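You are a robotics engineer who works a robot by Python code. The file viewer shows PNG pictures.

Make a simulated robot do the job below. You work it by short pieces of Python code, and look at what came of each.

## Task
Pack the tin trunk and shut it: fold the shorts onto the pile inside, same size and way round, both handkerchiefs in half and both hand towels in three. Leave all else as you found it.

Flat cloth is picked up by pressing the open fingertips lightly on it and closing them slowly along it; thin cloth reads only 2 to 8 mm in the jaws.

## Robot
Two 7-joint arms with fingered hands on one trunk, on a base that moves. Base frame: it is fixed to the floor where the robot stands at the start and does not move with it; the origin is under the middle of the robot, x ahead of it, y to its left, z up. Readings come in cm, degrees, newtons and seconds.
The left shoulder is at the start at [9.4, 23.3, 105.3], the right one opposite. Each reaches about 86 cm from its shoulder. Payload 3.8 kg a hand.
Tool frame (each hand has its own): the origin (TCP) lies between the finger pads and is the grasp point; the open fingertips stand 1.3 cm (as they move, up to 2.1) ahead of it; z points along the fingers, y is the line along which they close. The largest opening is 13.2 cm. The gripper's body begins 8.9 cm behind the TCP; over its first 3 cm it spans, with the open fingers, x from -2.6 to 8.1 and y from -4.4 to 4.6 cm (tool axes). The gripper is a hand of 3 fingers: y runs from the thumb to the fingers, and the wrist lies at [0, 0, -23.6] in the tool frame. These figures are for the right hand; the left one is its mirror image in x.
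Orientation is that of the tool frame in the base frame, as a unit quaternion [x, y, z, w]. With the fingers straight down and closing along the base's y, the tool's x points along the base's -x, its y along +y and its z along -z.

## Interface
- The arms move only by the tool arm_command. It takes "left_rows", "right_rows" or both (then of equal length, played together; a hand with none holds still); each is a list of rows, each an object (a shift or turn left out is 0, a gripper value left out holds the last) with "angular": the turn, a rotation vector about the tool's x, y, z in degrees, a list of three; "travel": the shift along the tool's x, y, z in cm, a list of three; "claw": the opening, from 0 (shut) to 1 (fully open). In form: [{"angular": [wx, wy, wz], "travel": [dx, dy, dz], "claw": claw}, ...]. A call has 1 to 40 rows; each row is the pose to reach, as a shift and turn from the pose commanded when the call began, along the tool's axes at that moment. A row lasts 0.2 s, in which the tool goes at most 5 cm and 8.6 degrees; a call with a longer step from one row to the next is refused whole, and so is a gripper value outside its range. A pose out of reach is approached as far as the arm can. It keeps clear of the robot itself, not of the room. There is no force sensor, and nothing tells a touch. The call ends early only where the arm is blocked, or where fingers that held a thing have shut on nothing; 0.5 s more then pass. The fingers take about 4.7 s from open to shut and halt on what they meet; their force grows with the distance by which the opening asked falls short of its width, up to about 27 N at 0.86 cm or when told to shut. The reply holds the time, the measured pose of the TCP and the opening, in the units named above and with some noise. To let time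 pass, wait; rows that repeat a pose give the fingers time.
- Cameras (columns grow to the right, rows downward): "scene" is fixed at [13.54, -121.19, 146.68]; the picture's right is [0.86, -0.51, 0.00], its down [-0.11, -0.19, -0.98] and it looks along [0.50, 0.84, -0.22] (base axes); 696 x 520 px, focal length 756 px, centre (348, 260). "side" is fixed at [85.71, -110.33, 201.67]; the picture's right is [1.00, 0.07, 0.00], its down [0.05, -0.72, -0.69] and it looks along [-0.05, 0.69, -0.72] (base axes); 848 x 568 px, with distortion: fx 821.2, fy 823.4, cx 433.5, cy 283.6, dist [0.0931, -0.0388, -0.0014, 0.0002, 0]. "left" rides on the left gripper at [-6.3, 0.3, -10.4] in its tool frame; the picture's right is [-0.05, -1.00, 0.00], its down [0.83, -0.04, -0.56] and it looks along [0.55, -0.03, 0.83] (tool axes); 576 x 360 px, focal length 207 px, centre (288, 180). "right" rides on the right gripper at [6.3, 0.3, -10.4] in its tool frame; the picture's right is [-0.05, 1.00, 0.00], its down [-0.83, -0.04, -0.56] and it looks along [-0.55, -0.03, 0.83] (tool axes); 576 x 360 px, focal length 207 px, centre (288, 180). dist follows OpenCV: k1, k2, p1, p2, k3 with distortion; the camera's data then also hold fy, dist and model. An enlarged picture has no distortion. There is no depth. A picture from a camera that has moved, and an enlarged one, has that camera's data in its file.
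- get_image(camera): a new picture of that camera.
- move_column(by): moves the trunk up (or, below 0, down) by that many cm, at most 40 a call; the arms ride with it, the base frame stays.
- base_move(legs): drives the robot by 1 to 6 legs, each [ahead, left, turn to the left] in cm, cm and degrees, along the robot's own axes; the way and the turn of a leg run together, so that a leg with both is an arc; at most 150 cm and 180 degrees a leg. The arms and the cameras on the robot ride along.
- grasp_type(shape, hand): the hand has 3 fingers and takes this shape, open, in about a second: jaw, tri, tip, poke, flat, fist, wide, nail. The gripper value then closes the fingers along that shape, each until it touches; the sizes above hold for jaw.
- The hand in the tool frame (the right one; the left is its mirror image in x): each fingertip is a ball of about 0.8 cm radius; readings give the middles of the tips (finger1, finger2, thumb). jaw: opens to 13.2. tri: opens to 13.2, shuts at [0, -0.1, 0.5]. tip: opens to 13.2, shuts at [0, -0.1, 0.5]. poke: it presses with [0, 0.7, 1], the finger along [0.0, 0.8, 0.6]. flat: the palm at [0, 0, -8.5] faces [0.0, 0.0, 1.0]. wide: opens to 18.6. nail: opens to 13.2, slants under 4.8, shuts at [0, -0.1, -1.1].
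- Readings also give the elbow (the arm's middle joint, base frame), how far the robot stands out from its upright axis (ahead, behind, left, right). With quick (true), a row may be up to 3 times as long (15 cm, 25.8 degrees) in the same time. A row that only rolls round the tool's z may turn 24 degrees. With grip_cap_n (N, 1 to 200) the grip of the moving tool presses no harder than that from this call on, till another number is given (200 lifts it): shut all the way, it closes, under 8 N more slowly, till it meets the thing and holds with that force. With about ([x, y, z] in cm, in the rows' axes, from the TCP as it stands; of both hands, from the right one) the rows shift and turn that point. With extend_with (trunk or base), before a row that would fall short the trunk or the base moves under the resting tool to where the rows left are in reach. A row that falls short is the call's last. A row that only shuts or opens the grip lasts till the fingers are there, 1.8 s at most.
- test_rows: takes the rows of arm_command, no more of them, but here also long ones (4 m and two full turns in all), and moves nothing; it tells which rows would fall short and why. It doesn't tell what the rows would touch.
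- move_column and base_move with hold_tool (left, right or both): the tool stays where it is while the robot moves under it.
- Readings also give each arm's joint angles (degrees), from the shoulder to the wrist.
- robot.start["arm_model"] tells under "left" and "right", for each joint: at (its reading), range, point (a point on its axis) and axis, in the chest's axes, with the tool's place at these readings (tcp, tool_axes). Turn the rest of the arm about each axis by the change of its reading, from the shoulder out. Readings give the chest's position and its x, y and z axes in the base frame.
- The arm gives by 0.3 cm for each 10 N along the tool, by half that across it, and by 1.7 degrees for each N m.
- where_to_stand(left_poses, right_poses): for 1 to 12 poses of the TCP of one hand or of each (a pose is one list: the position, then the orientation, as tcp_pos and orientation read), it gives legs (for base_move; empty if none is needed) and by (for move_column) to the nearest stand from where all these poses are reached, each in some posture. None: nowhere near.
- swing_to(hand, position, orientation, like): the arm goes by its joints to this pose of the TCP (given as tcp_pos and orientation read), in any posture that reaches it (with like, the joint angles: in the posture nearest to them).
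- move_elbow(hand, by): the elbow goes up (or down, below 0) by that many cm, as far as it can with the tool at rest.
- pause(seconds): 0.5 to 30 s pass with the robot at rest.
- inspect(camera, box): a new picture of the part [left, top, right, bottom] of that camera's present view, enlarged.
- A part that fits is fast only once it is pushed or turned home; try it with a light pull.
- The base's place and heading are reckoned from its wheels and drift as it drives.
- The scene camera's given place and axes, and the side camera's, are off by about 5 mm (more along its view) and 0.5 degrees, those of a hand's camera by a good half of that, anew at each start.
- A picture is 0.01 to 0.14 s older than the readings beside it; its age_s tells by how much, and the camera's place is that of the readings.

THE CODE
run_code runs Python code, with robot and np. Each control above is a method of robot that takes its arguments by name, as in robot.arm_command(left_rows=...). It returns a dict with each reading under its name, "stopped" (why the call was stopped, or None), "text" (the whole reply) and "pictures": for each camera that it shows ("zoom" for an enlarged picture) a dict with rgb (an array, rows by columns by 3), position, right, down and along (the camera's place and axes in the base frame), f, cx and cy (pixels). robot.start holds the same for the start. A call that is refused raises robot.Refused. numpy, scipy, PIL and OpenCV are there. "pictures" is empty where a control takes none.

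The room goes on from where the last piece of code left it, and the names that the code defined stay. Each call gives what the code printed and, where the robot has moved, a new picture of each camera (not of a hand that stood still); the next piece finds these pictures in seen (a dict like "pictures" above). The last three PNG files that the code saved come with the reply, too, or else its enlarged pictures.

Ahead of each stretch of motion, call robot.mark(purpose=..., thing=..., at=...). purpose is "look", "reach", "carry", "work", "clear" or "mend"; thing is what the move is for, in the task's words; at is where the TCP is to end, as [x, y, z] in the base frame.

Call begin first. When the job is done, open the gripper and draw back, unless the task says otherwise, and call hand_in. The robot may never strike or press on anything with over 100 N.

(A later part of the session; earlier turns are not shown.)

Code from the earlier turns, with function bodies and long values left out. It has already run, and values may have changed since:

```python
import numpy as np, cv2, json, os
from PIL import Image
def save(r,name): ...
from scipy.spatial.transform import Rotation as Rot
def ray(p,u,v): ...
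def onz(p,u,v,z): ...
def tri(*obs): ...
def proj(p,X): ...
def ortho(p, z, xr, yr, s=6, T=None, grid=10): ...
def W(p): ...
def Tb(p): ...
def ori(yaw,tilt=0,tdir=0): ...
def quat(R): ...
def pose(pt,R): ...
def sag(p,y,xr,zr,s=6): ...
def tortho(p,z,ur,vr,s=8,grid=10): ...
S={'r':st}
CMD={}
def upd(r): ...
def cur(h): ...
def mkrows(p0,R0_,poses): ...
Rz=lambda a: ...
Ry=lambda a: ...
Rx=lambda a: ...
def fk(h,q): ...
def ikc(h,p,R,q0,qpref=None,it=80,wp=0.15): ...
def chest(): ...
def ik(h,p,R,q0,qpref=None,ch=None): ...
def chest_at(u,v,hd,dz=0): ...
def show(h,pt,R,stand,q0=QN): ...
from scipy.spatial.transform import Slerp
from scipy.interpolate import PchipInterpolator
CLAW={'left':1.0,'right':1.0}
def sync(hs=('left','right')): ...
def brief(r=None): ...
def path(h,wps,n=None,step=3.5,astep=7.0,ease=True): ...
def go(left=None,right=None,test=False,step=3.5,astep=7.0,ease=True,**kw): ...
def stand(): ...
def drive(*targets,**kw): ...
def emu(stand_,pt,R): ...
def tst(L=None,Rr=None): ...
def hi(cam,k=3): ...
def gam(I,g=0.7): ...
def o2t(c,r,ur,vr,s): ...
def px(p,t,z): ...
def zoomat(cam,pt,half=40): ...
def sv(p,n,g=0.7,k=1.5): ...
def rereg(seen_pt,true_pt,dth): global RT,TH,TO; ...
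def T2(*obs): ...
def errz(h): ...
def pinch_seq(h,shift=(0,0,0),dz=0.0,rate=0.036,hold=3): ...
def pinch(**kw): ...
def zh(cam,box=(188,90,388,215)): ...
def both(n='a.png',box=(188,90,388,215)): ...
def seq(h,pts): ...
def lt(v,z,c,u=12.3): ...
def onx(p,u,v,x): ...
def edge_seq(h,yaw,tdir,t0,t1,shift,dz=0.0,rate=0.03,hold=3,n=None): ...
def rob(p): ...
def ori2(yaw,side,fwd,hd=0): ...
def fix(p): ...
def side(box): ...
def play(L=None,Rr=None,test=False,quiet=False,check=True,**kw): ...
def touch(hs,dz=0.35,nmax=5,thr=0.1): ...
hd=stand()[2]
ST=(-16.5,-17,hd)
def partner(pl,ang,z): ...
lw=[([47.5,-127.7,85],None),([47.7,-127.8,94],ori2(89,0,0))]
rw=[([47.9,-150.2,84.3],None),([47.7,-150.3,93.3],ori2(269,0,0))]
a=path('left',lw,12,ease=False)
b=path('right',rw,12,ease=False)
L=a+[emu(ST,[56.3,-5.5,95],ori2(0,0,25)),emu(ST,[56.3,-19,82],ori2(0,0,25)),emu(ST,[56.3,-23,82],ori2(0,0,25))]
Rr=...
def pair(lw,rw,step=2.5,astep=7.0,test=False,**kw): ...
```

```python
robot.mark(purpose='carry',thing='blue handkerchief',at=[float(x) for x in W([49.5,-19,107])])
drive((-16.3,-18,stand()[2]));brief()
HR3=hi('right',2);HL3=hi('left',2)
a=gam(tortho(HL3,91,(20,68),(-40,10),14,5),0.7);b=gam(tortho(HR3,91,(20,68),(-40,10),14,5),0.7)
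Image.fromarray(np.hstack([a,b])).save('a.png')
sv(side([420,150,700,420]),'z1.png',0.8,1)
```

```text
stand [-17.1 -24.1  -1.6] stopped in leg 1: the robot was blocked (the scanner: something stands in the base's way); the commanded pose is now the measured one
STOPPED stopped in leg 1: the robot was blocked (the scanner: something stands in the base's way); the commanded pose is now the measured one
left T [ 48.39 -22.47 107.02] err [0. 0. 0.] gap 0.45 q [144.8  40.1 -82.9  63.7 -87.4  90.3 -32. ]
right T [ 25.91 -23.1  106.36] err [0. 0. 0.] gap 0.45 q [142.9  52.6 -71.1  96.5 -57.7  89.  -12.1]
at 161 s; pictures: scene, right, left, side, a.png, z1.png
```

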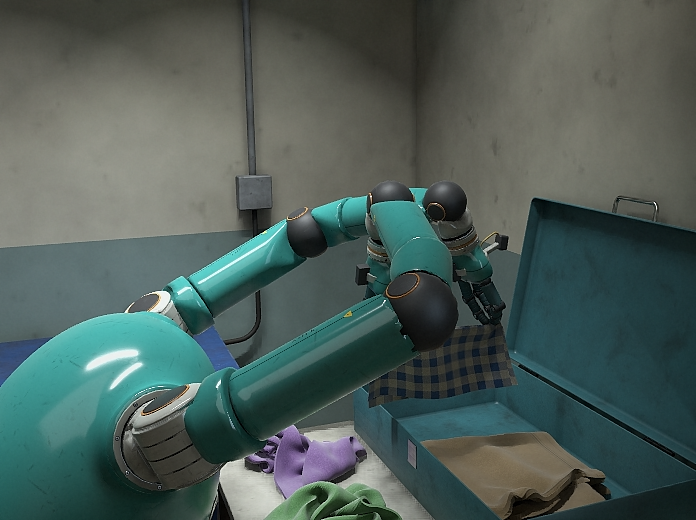

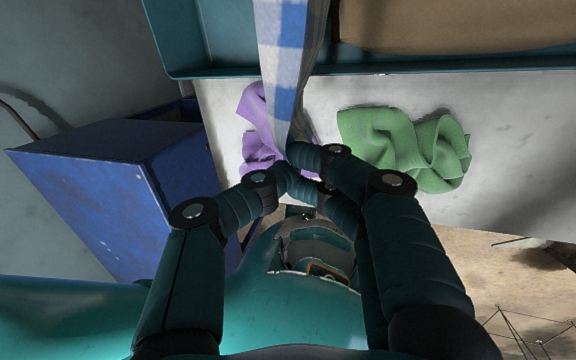

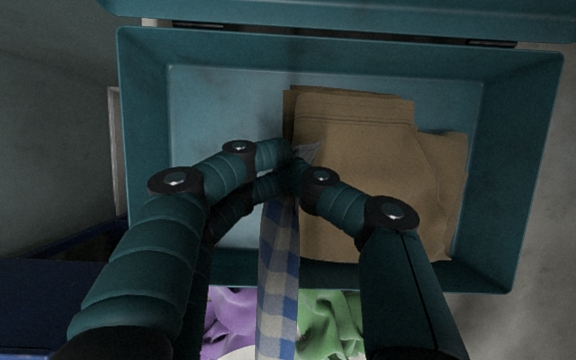

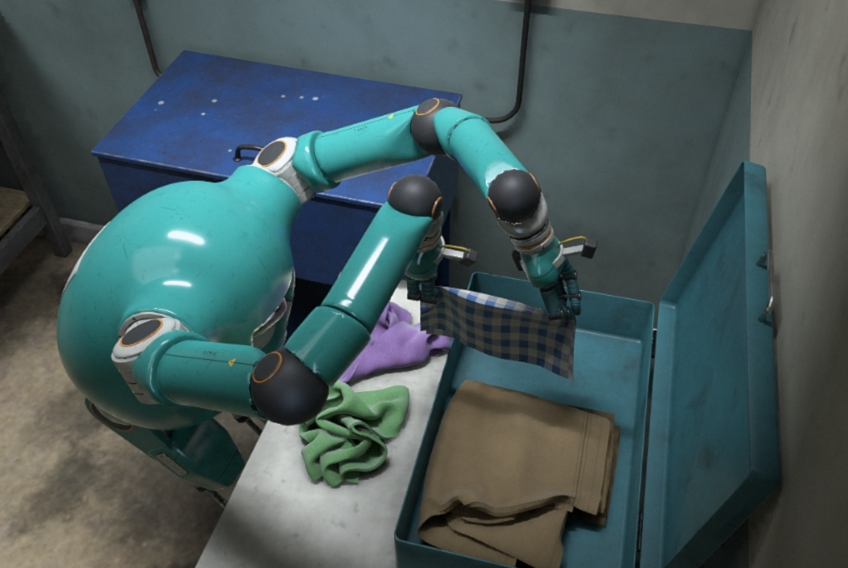

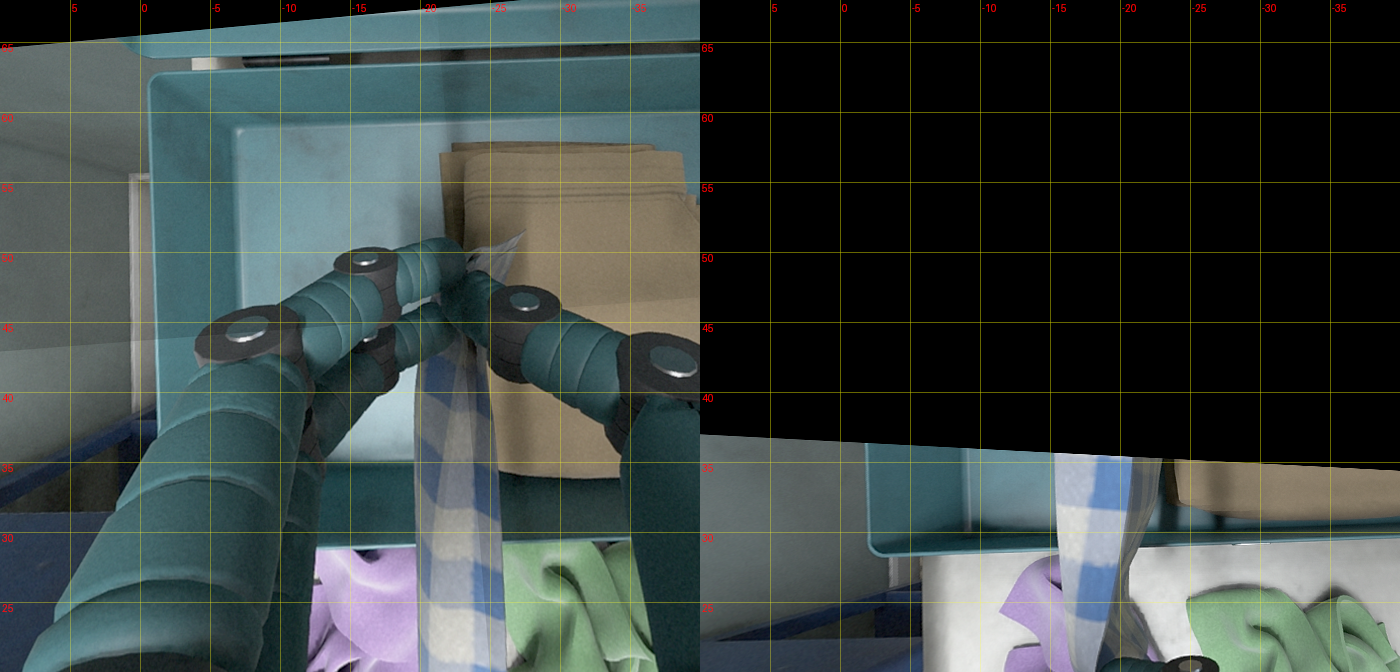

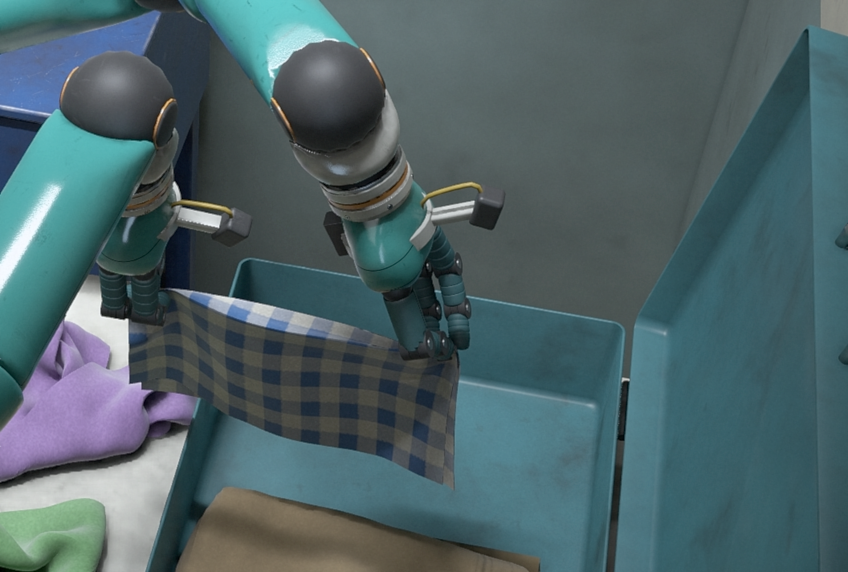

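```python
rereg([28.35,-1.7],[29.3,-3.0],1.9);brief()
def hk_lay(UL,UR,z0,v0=-6.0,vend=-18.6):
    pts=[(v0-6,z0+25.5),(v0,z0+19),(v0,z0+13.2),(v0-1.8,z0+11.6),(v0-5.5,z0+8),(v0-9.3,z0+4.3),(vend+0.8,z0+2.3),(vend,z0+1.9)]
    lw=[([UL-(3 if i==0 else 0),v,z+0.55],ori2(0,0,27)) for i,(v,z) in enumerate(pts)]
    rw=[([UR-(3 if i==0 else 0),v,z-0.3],ori2(180,15,0)) for i,(v,z) in enumerate(pts)]
    return lw,rw
lw,rw=hk_lay(56.9,34.5,80.4)
r=pair(lw,rw,test=True)
```

```text
stand [-16.9 -23.8  -3.5]
STOPPED stopped in leg 1: the robot was blocked (the scanner: something stands in the base's way); the commanded pose is now the measured one
left T [ 48.64 -24.42 107.02] err [0. 0. 0.] gap 0.45 q [144.8  40.1 -82.9  63.7 -87.4  90.3 -32. ]
right T [ 26.15 -24.31 106.36] err [0. 0. 0.] gap 0.45 q [142.9  52.6 -71.1  96.5 -57.7  89.  -12.1]
every row is in reach
at 163 s; pictures: scene, side
```

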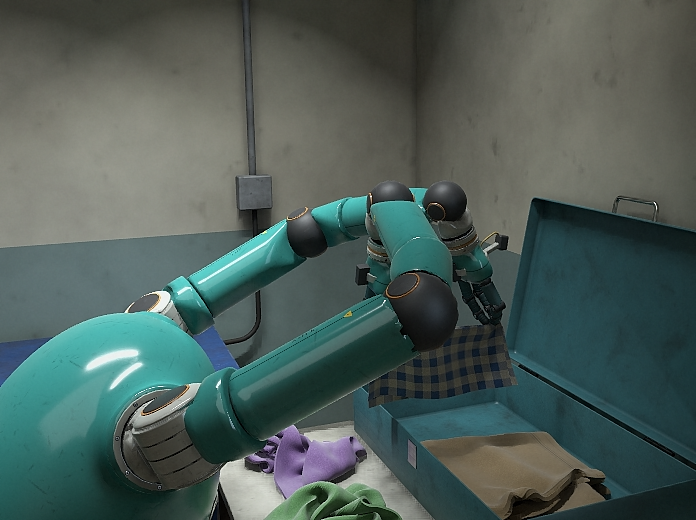

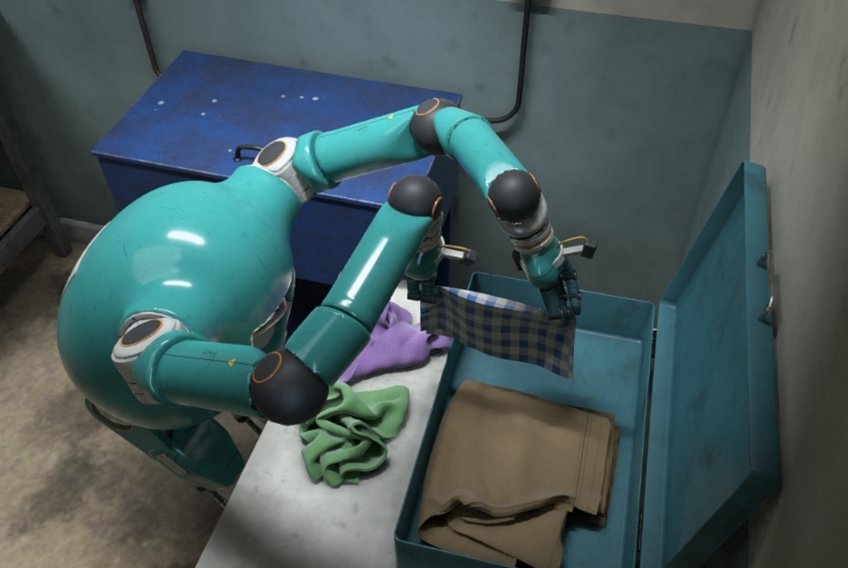

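```python
def hk_lay(UL,UR,z0,v0=-5.0,vend=-17.6):
    pts=[(v0-7,z0+26,15),(v0-2.5,z0+21,15),(v0-0.2,z0+16,15),(v0,z0+13.0,15),(v0-1.8,z0+11.5,15),(v0-5.5,z0+8,14),(v0-9.3,z0+4.3,10),(vend+0.9,z0+2.3,6),(vend,z0+1.9,5)]
    lw=[([UL-(1.2 if i==0 else 0),v,z+0.55],ori2(0,0,27)) for i,(v,z,s) in enumerate(pts)]
    rw=[([UR-(1.2 if i==0 else 0),v,z-0.3],ori2(180,s,0)) for i,(v,z,s) in enumerate(pts)]
    return lw,rw
lw,rw=hk_lay(56.9,34.5,80.4)
robot.mark(purpose='carry',thing='blue handkerchief',at=[float(x) for x in W(lw[-1][0])])
pair(lw,rw,step=2.2)
both('a.png',(108,40,468,265));sv(side([440,270,680,440]),'z1.png',0.8,1)
```

```text
left T [ 56.9  -17.62  82.85] err [-0.   -0.02 -0.  ] gap 0.45 q [ 121.2   43.2  -89.2   66.3 -101.6   65.7  -31.7]
right T [ 34.49 -17.64  82.01] err [-0.01 -0.04  0.01] gap 0.45 q [128.4  29.  -89.   78.8 -75.9  75.5 -17.8]
at 168 s; pictures: scene, right, left, side, a.png, z1.png
```

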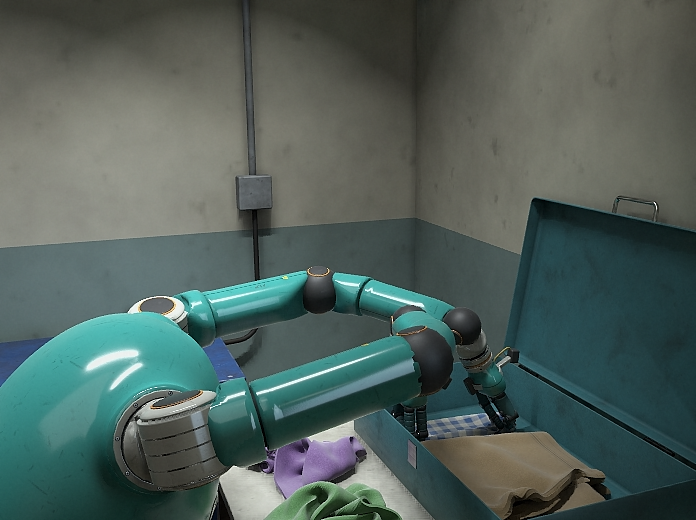

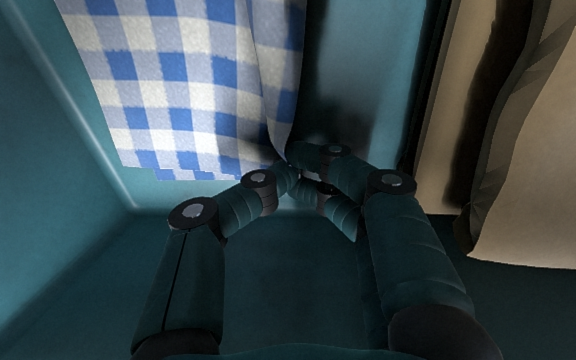

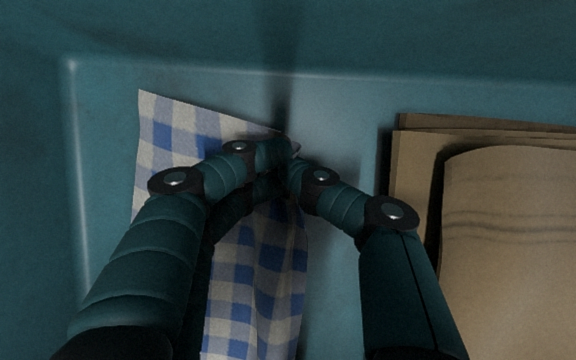

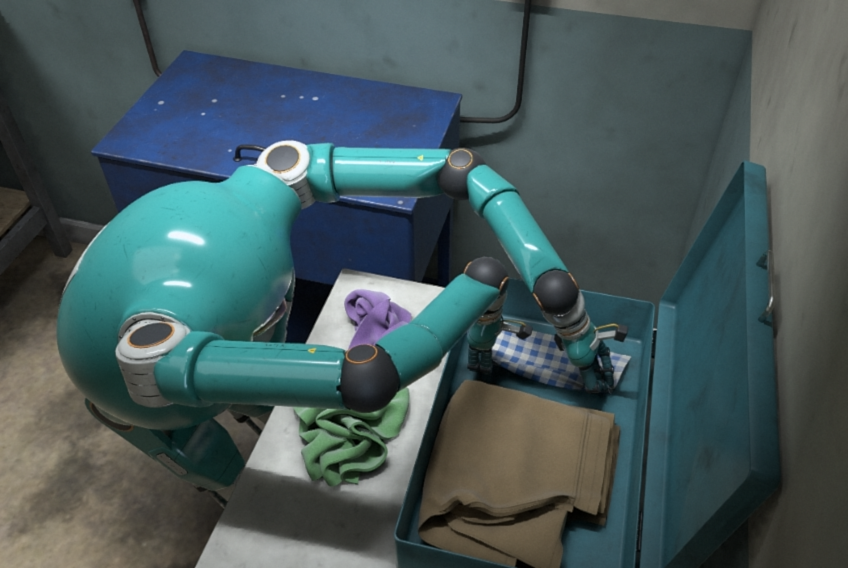

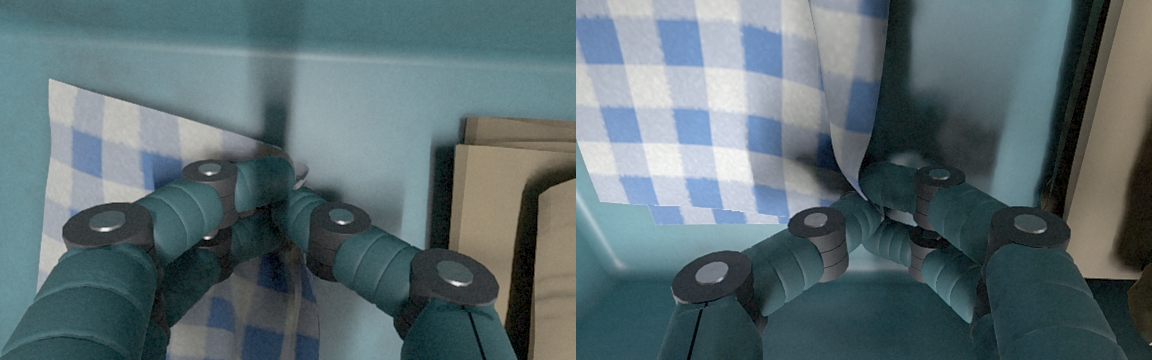

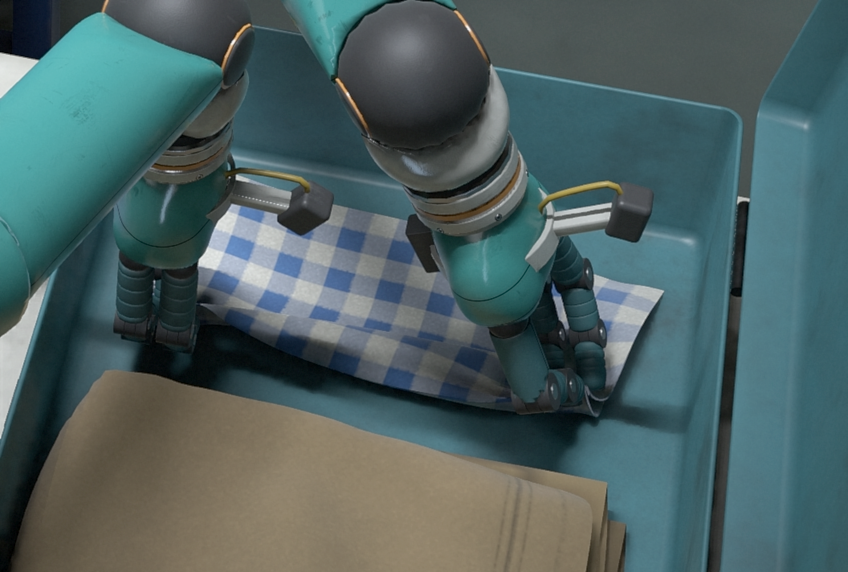

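```python
def hk_release(dl=0.0,dr=0.0,pull=1.3):
    pl=Tb(CMD['left'][0]);pr=Tb(CMD['right'][0])
    st_=[(0.6*pull,-0.15,0,3),(pull,-0.3,0,0),(pull+0.3,-0.3,0.115,-2),(pull+0.7,-0.3,0.12,-4),(pull+1.3,-0.3,0.12,-7),(pull+2.0,-0.25,0.12,-10),(pull+2.7,-0.2,0.12,-13),(pull+3.1,0.3,0.12,-14),(pull+3.1,2,0.12,-14),(pull+2.6,5,0.12,-12)]
    L=seq('left',[([pl[0],pl[1]-d,pl[2]+z+dl],ori2(0,min(0,s),27),c) for d,z,c,s in st_])
    Rr=seq('right',[([pr[0],pr[1]-d,pr[2]+z+dr],ori2(180,s,0),c) for d,z,c,s in st_])
    return L,Rr
L,Rr=hk_release()
robot.mark(purpose='clear',thing='blue handkerchief',at=[float(x) for x in L[-1][0]])
play(L,Rr)
pair([([54,-16,97],ori2(10,0,22),0.2),([40,-8,103],ori2(35,-4,12),0.33)],[([34.5,-24,97],ori2(190,0,0),0.2),([33,-40,103],ori2(215,4,10),0.33)],step=3.5)
zs=side([440,270,680,440]);HL3=hi('left',2)
a=gam(tortho(zs,80.8,(26,66),(-28,2),18,5));b=gam(tortho(HL3,81,(26,66),(-28,2),18,5))
Image.fromarray(np.hstack([a,b])).save('a.png')
```

```text
left T [ 56.89 -21.47  87.87] err [-0.01  0.03  0.02] gap 1.47 q [121.8  45.6 -82.2  66.8 -95.1  62.2 -38.1]
right T [ 34.53 -21.5   86.99] err [ 0.03 -0.   -0.01] gap 1.5 q [137.1  24.4 -93.4  71.8 -72.   91.8 -19.9]
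left T [ 39.97  -7.99 102.99] err [-0.03  0.01 -0.01] gap 4.09 q [137.4  72.1 -78.4  94.  -74.9  93.8   1.7]
right T [ 33.03 -40.03 103.02] err [ 0.03 -0.03  0.02] gap 4.23 q [139.7  69.2 -77.2 101.7 -70.2  93.6 -63.2]
at 173 s; pictures: scene, right, left, side, a.png
```

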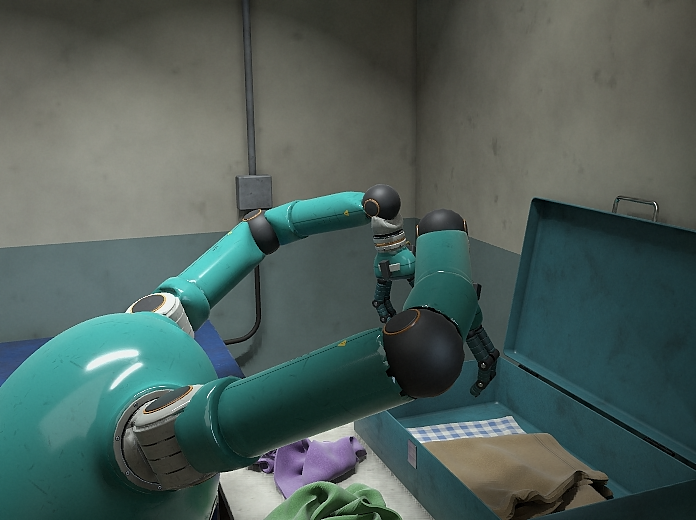

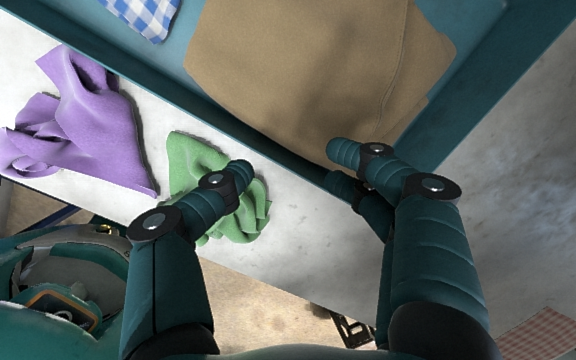

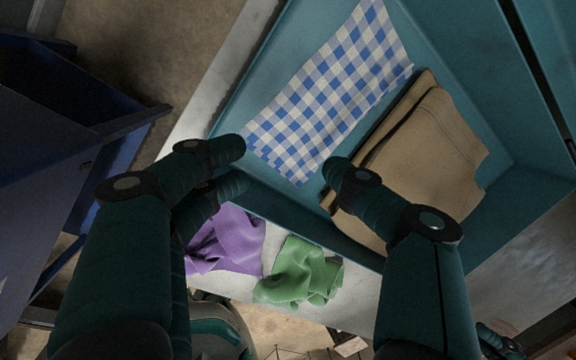

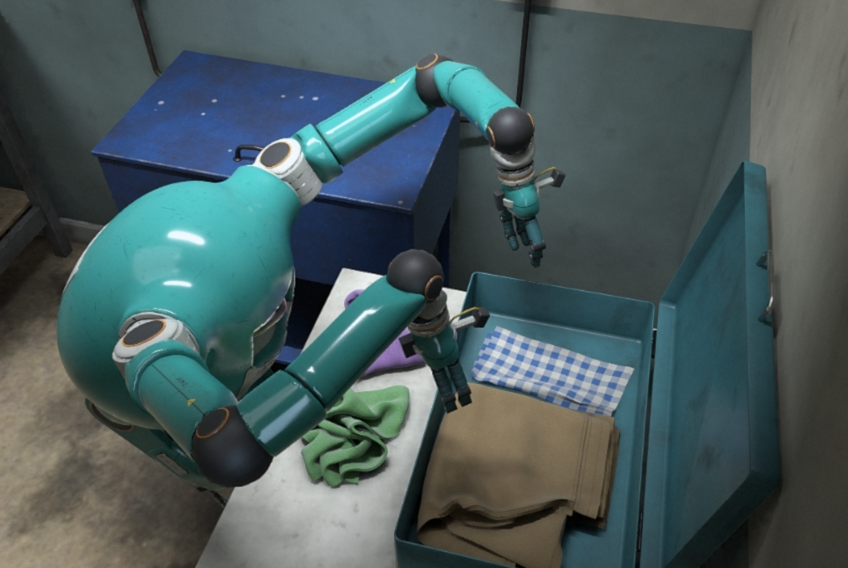

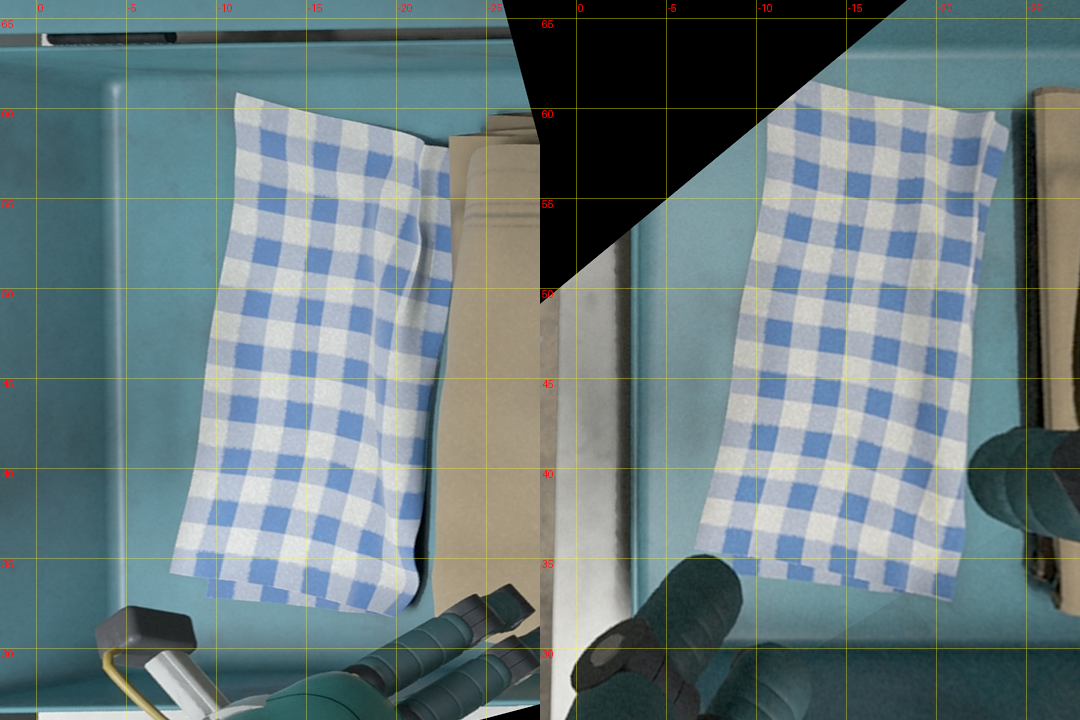

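```python
robot.mark(purpose='reach',thing='red handkerchief',at=[float(x) for x in W([30,-140,103])])
drive((-21.5,-124,-4));brief()
HR3=hi('right',2);HL3=hi('left',2)
a=gam(tortho(HL3,80.4,(-5,40),(-160,-115),14,5),0.7);b=gam(tortho(HR3,79.7,(-5,40),(-160,-115),14,5),0.7)
Image.fromarray(np.hstack([a,b])).save('a.png')
```

```text
stand [ -21.3 -121.2   -2.3] None
left T [  35.54 -104.39  102.98] err [0. 0. 0.] gap 4.09 q [137.4  72.  -78.4  93.9 -74.9  93.8   1.7]
right T [  28.98 -136.43  103.02] err [0. 0. 0.] gap 4.23 q [139.7  69.1 -77.2 101.7 -70.2  93.5 -63.1]
at 182 s; pictures: scene, right, left, side, a.png
```

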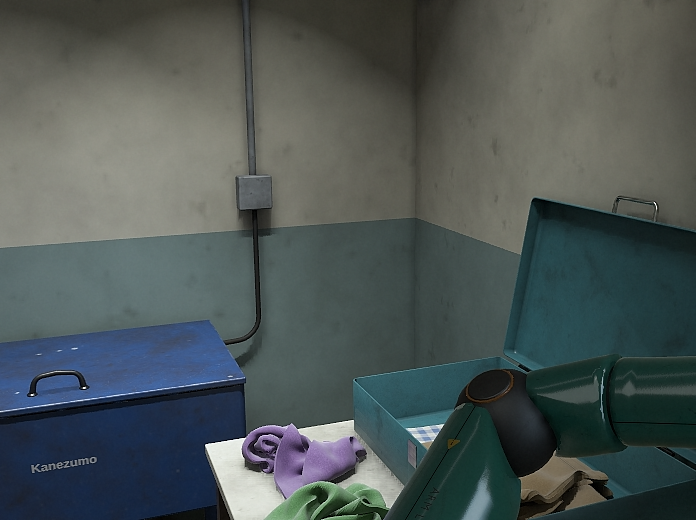

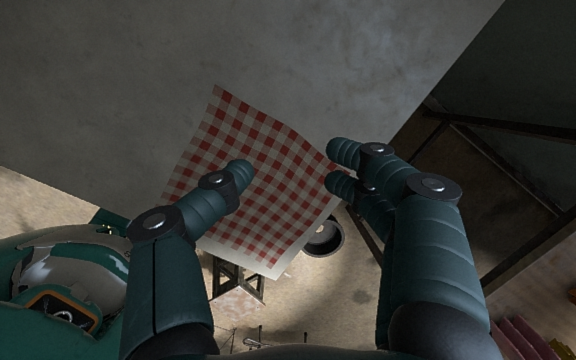

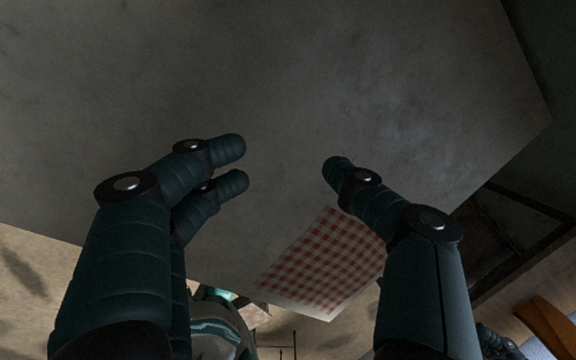

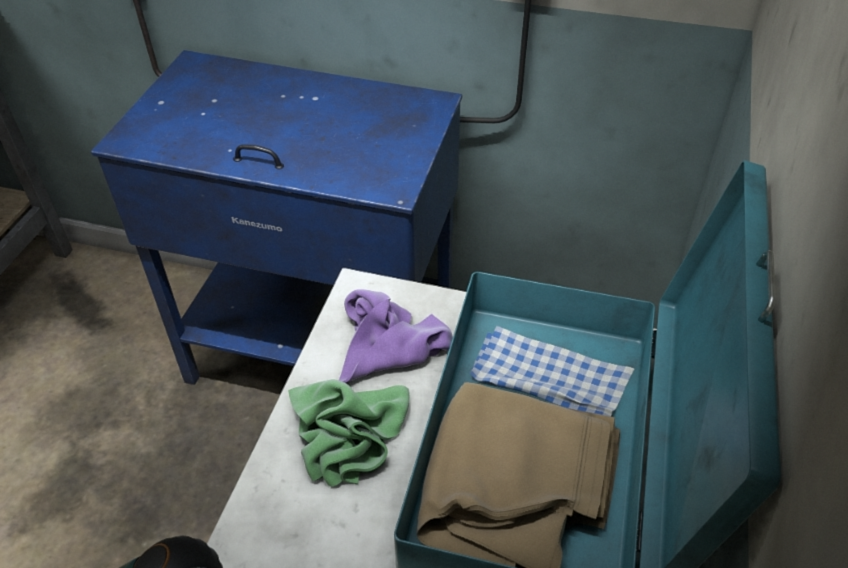

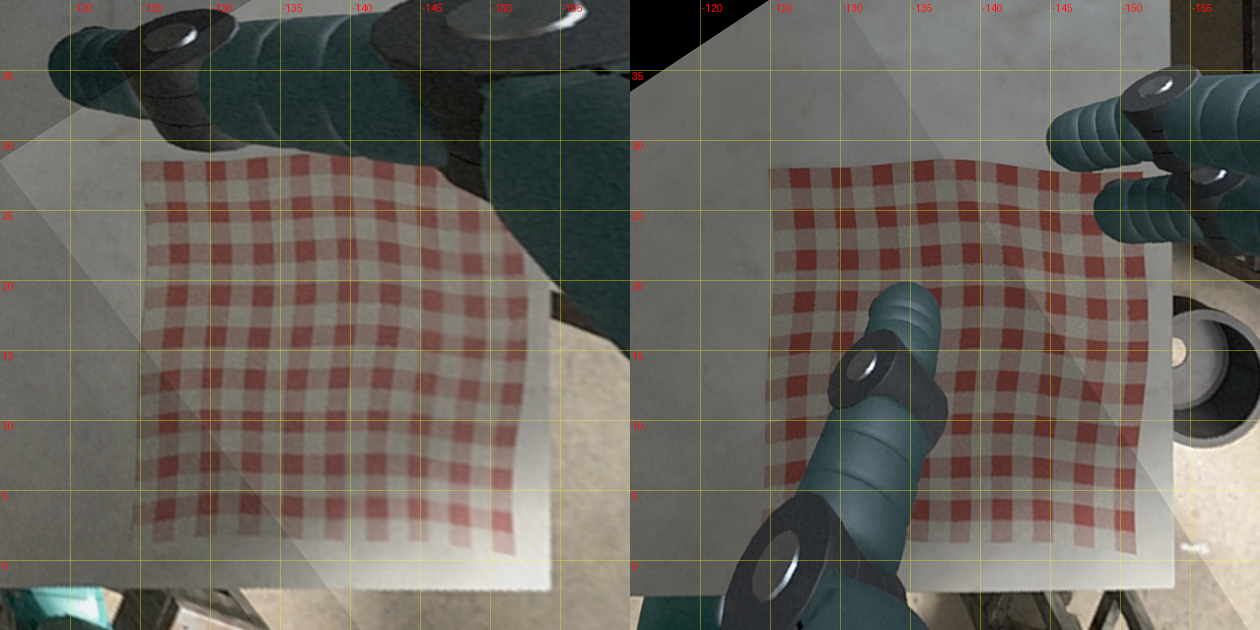

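```python
rereg([-2.1,-140],[0,-141],0.0)
lw=[([24,-121,94],ori2(65,-3,5),0.32),([16.85,-128.3,86],ori2(89,0,-1),0.32),([16.85,-128.3,81.75],None)]
rw=[([22,-146,94],ori2(245,3,5),0.32),([16.25,-150.6,86],ori2(269,0,0),0.32),([16.25,-150.6,81.15],None)]
robot.mark(purpose='reach',thing='red handkerchief',at=[float(x) for x in W([16.85,-128.3,81.4])])
pair(lw,rw,step=3,quiet=True);touch(['left','right'],dz=0.35,thr=0.15)
HR3=hi('right',2);HL3=hi('left',2)
a=gam(tortho(HL3,80.3,(0,34),(-140,-120),22,2),0.6);b=gam(tortho(HR3,79.7,(0,34),(-160,-140),22,2),0.6)
Image.fromarray(np.hstack([a,b])).save('a.png')
```

```text
stand [ -19.2 -122.2   -2.3]
left T [  16.76 -128.32   81.59] err [-0.09 -0.02  0.19] gap 4.09 q [134.2  34.7 -92.3 112.9 -78.   71.9 104.7]
right T [  16.23 -150.66   81.16] err [-0.02 -0.06  0.36] gap 4.2 q [ 113.4   97.7  -85.9  138.6  -85.4   76.3 -115.7]
at 186 s; pictures: scene, right, left, side, a.png
```

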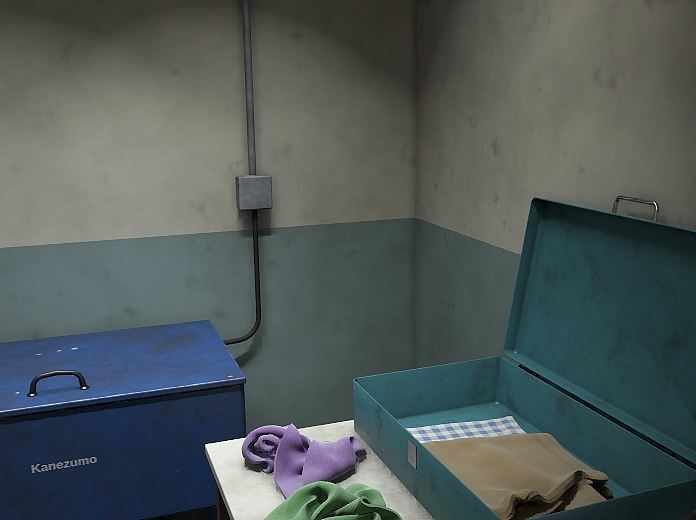

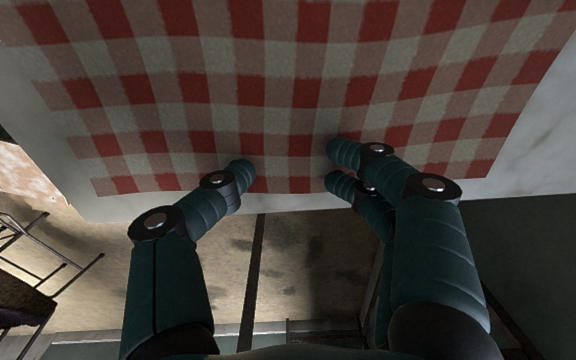

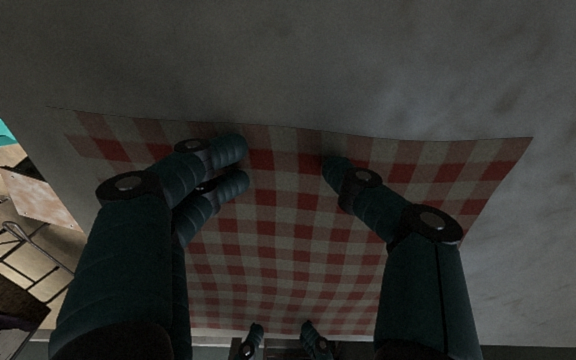

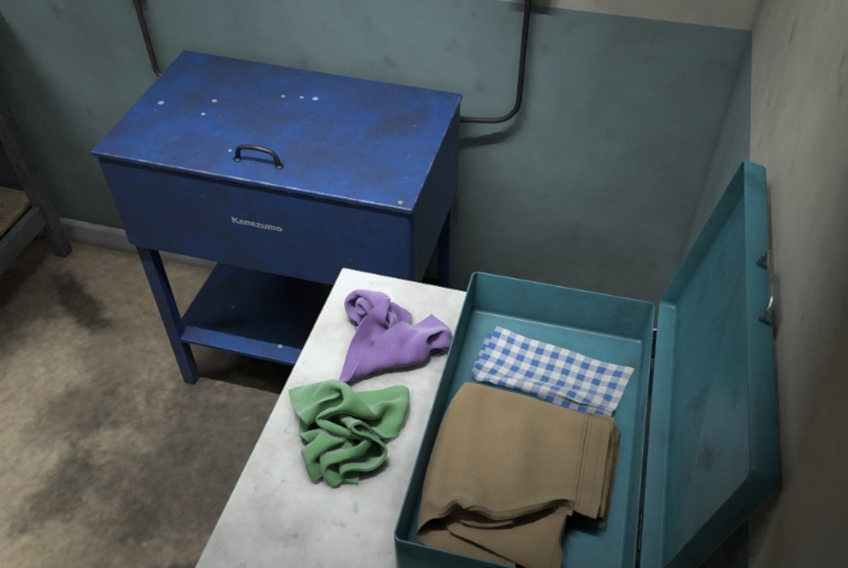

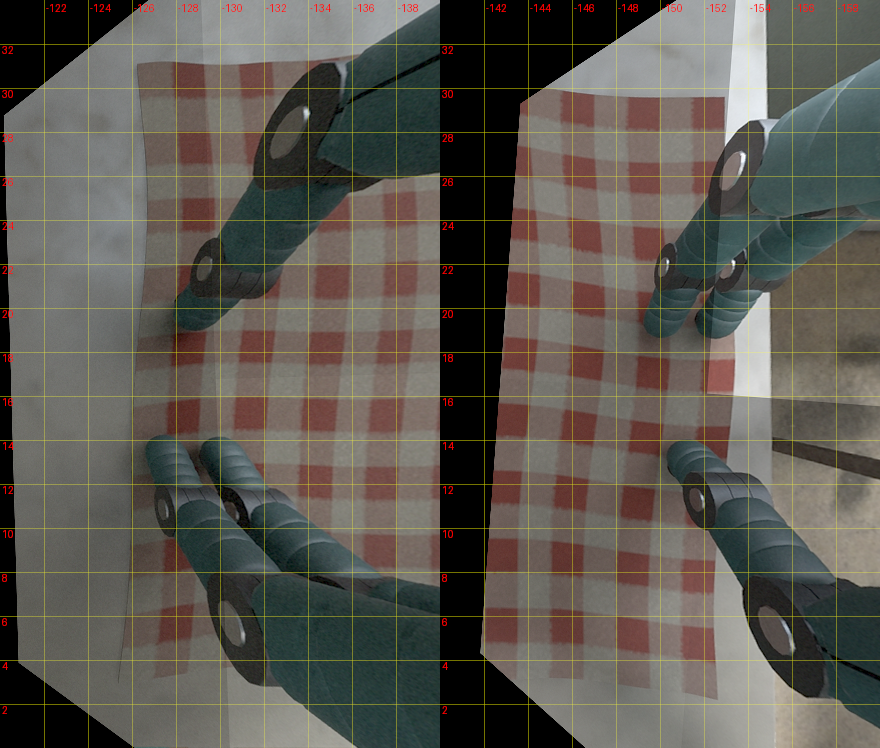

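```python
robot.mark(purpose='work',thing='red handkerchief',at=[float(x) for x in CMD['left'][0]])
pinch(left=dict(dz=-0.1,rate=0.026),right=dict(dz=0.0,rate=0.026))
HR3=hi('right',2);HL3=hi('left',2)
a=gam(tortho(HL3,80.3,(0,34),(-140,-120),22,2),0.6);b=gam(tortho(HR3,79.8,(0,34),(-160,-140),22,2),0.6)
Image.fromarray(np.hstack([a,b])).save('a.png')
```

```text
left T [  16.8  -128.29   81.35] err [-0.05  0.01  0.05] gap 0.88 q [134.   34.7 -92.4 112.8 -78.1  71.9 104.6]
right T [  16.22 -150.62   80.86] err [-0.03 -0.02  0.06] gap 0.73 q [ 113.    97.5  -86.1  138.6  -85.8   76.  -115.5]
at 190 s; pictures: scene, right, left, side, a.png
```

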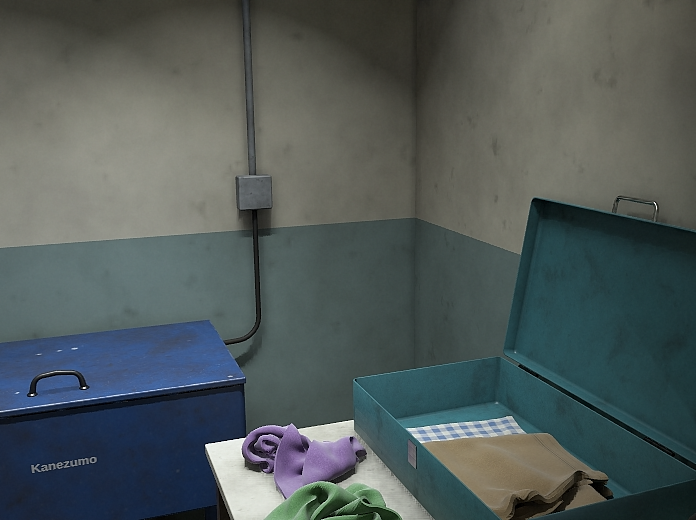

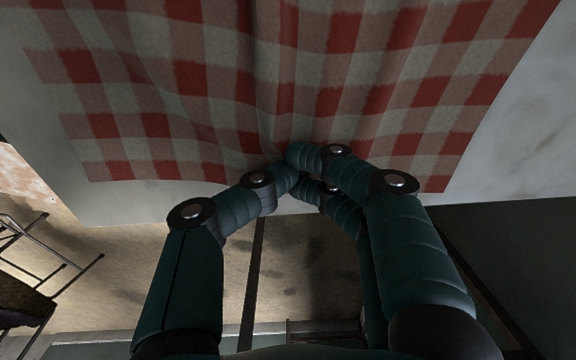

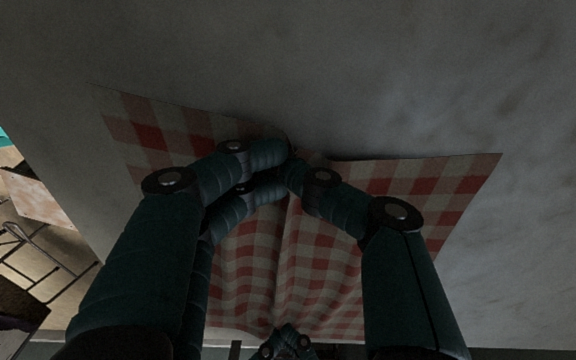

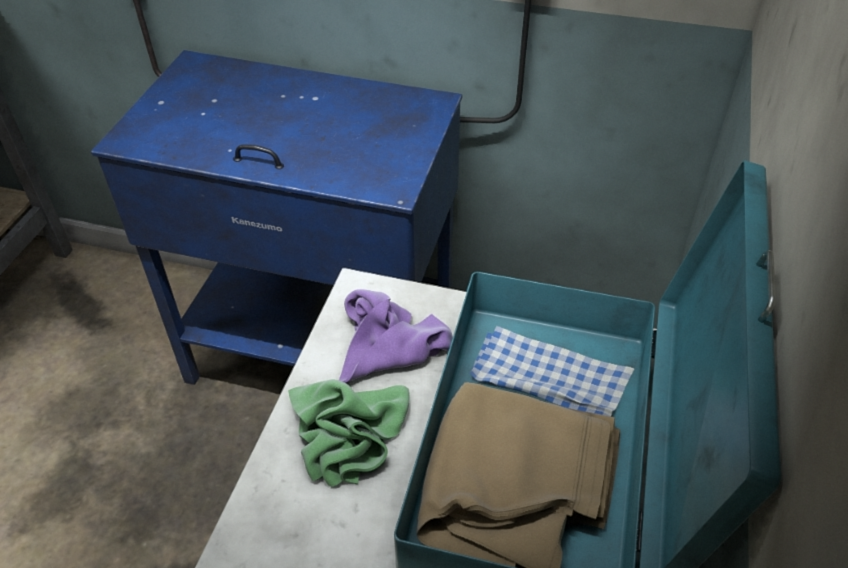

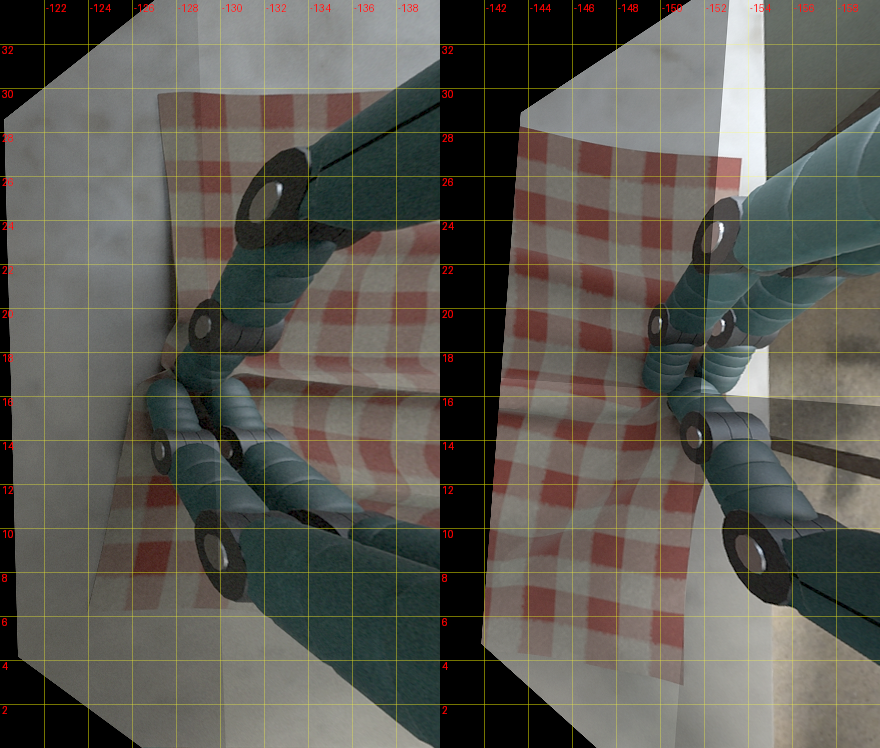

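```python
pl=Tb(CMD['left'][0]);pr=Tb(CMD['right'][0])
prof=[(0.0,0.35,0),(0.2,0.7,0.5),(0.6,0.8,0.8),(1,0.8,1),(1,0.8,1),(1,0.7,1),(1,0.4,1),(1,0.0,1)]
L=seq('left',[([pl[0]+0.8*f,pl[1],pl[2]+z-0.05],None,c*0.19) for f,z,c in prof])
Rr=seq('right',[([pr[0]-1.2*f,pr[1],pr[2]+z-0.05],None,c*0.245) for f,z,c in prof])
robot.mark(purpose='mend',thing='red handkerchief',at=[float(x) for x in L[-1][0]])
play(L,Rr);print(S['r']['left_fingertips'],S['r']['right_fingertips'])
HR3=hi('right',2);HL3=hi('left',2)
a=gam(tortho(HL3,80.8,(0,34),(-140,-120),22,2),0.6);b=gam(tortho(HR3,80.0,(0,34),(-160,-140),22,2),0.6)
Image.fromarray(np.hstack([a,b])).save('a.png');both('b.png')
```

```text
left T [  17.6  -128.28   81.55] err [-0.05  0.02  0.3 ] gap 2.55 q [133.8  35.  -92.3 111.7 -78.   72.3 103.2]
right T [  15.09 -150.69   81.16] err [ 0.04 -0.09  0.41] gap 3.33 q [ 112.7   99.1  -85.3  140.8  -85.6   76.2 -114.7]
[[-1.2, 2.08, 0.54], [1.22, 2.01, 0.48], [-0.02, -2.25, 0.38]] [[1.21, 2.4, 0.47], [-1.25, 2.36, 0.51], [-0.02, -2.49, 0.35]]
at 192 s; pictures: scene, right, left, side, a.png, b.png
```

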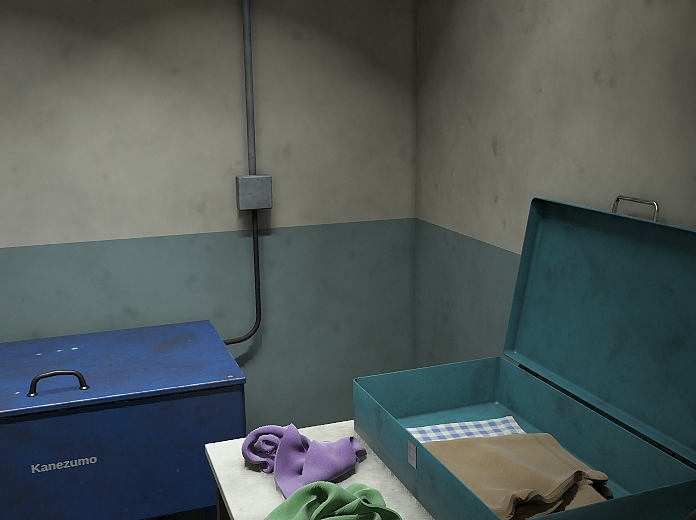

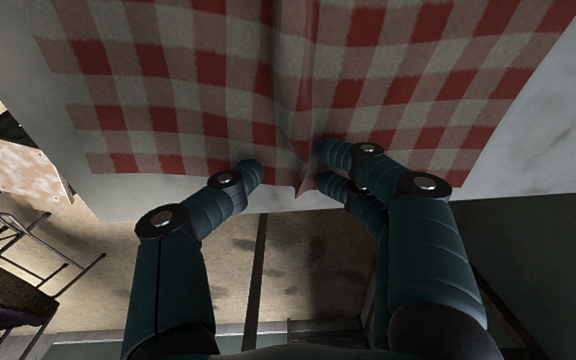

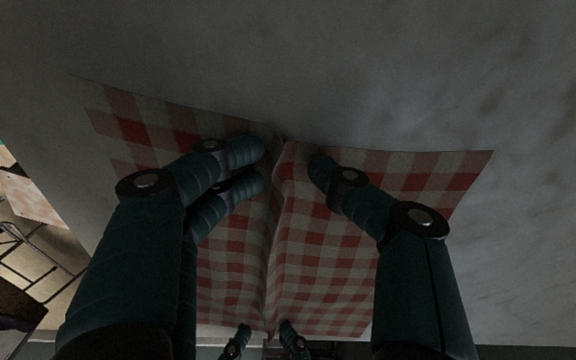

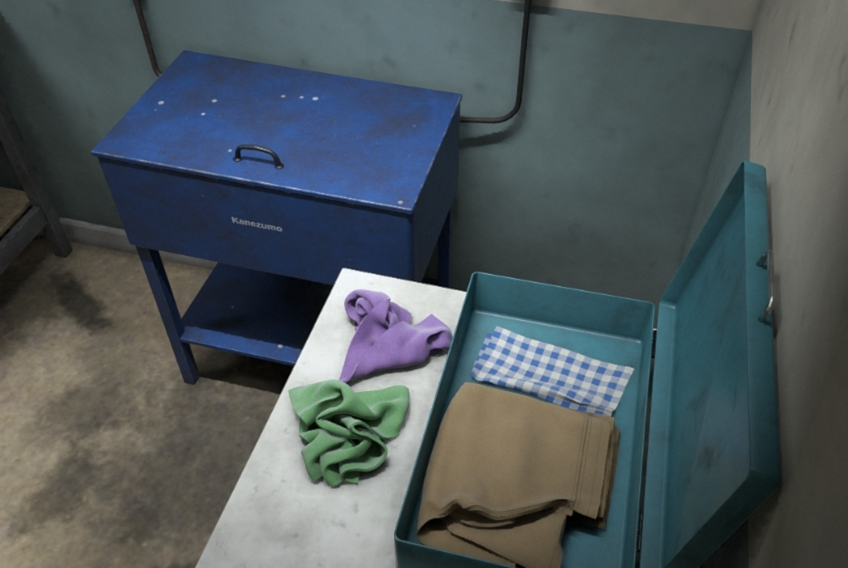

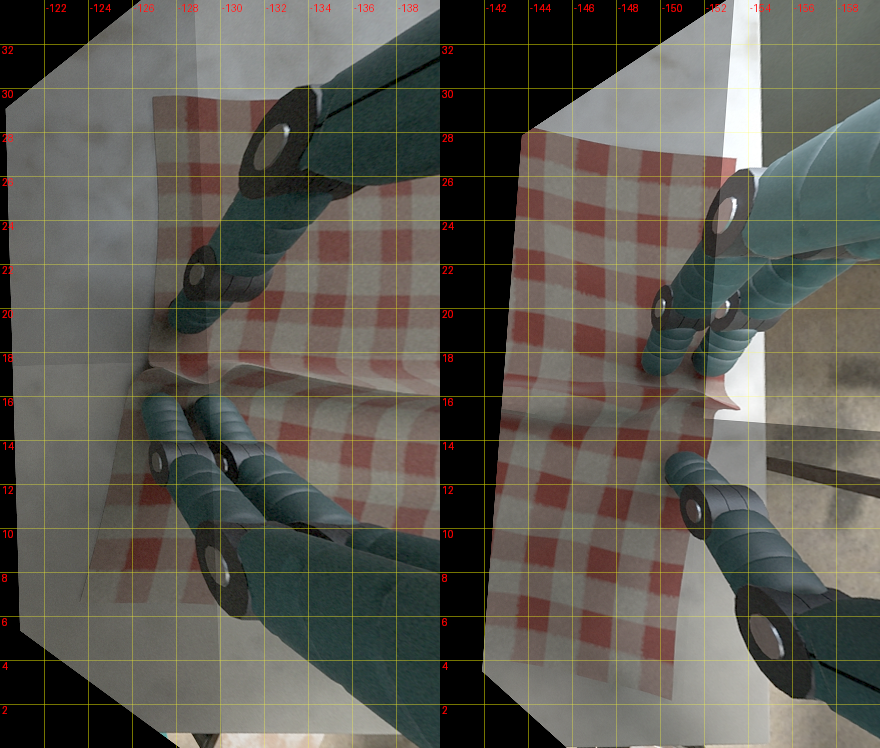

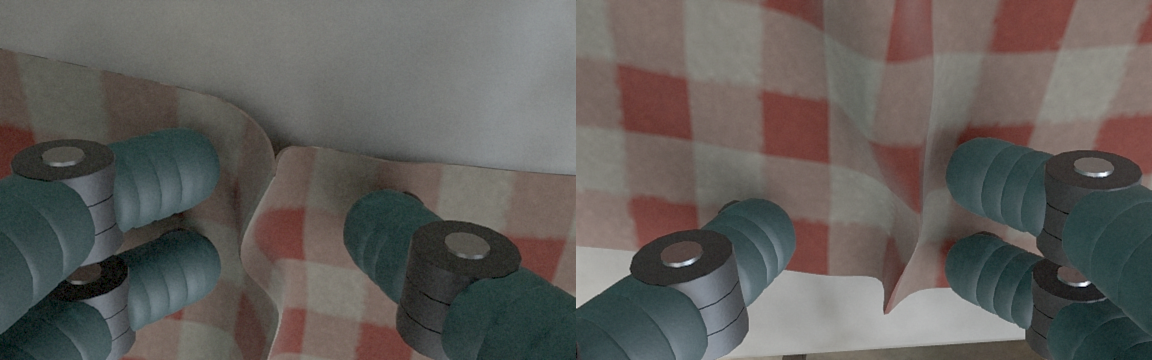

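```python
robot.mark(purpose='work',thing='red handkerchief',at=[float(x) for x in CMD['left'][0]])
pinch(left=dict(dz=-0.05,rate=0.026,shift=(1.4,0,0)),right=dict(dz=0.0,rate=0.026,shift=(-1.6,0,0)))
HR3=hi('right',2);HL3=hi('left',2)
a=gam(tortho(HL3,80.8,(0,34),(-140,-120),22,2),0.6);b=gam(tortho(HR3,80.0,(0,34),(-160,-140),22,2),0.6)
Image.fromarray(np.hstack([a,b])).save('a.png')
```

```text
left T [  18.92 -128.41   81.32] err [-0.13 -0.11  0.12] gap 0.8 q [133.   35.1 -92.4 109.2 -77.9  72.6 100.7]
right T [  13.55 -150.52   80.94] err [0.1  0.08 0.19] gap 0.8 q [  92.4   99.7  -63.   143.8  -85.9   79.1 -112.8]
at 194 s; pictures: scene, right, left, side, a.png
```

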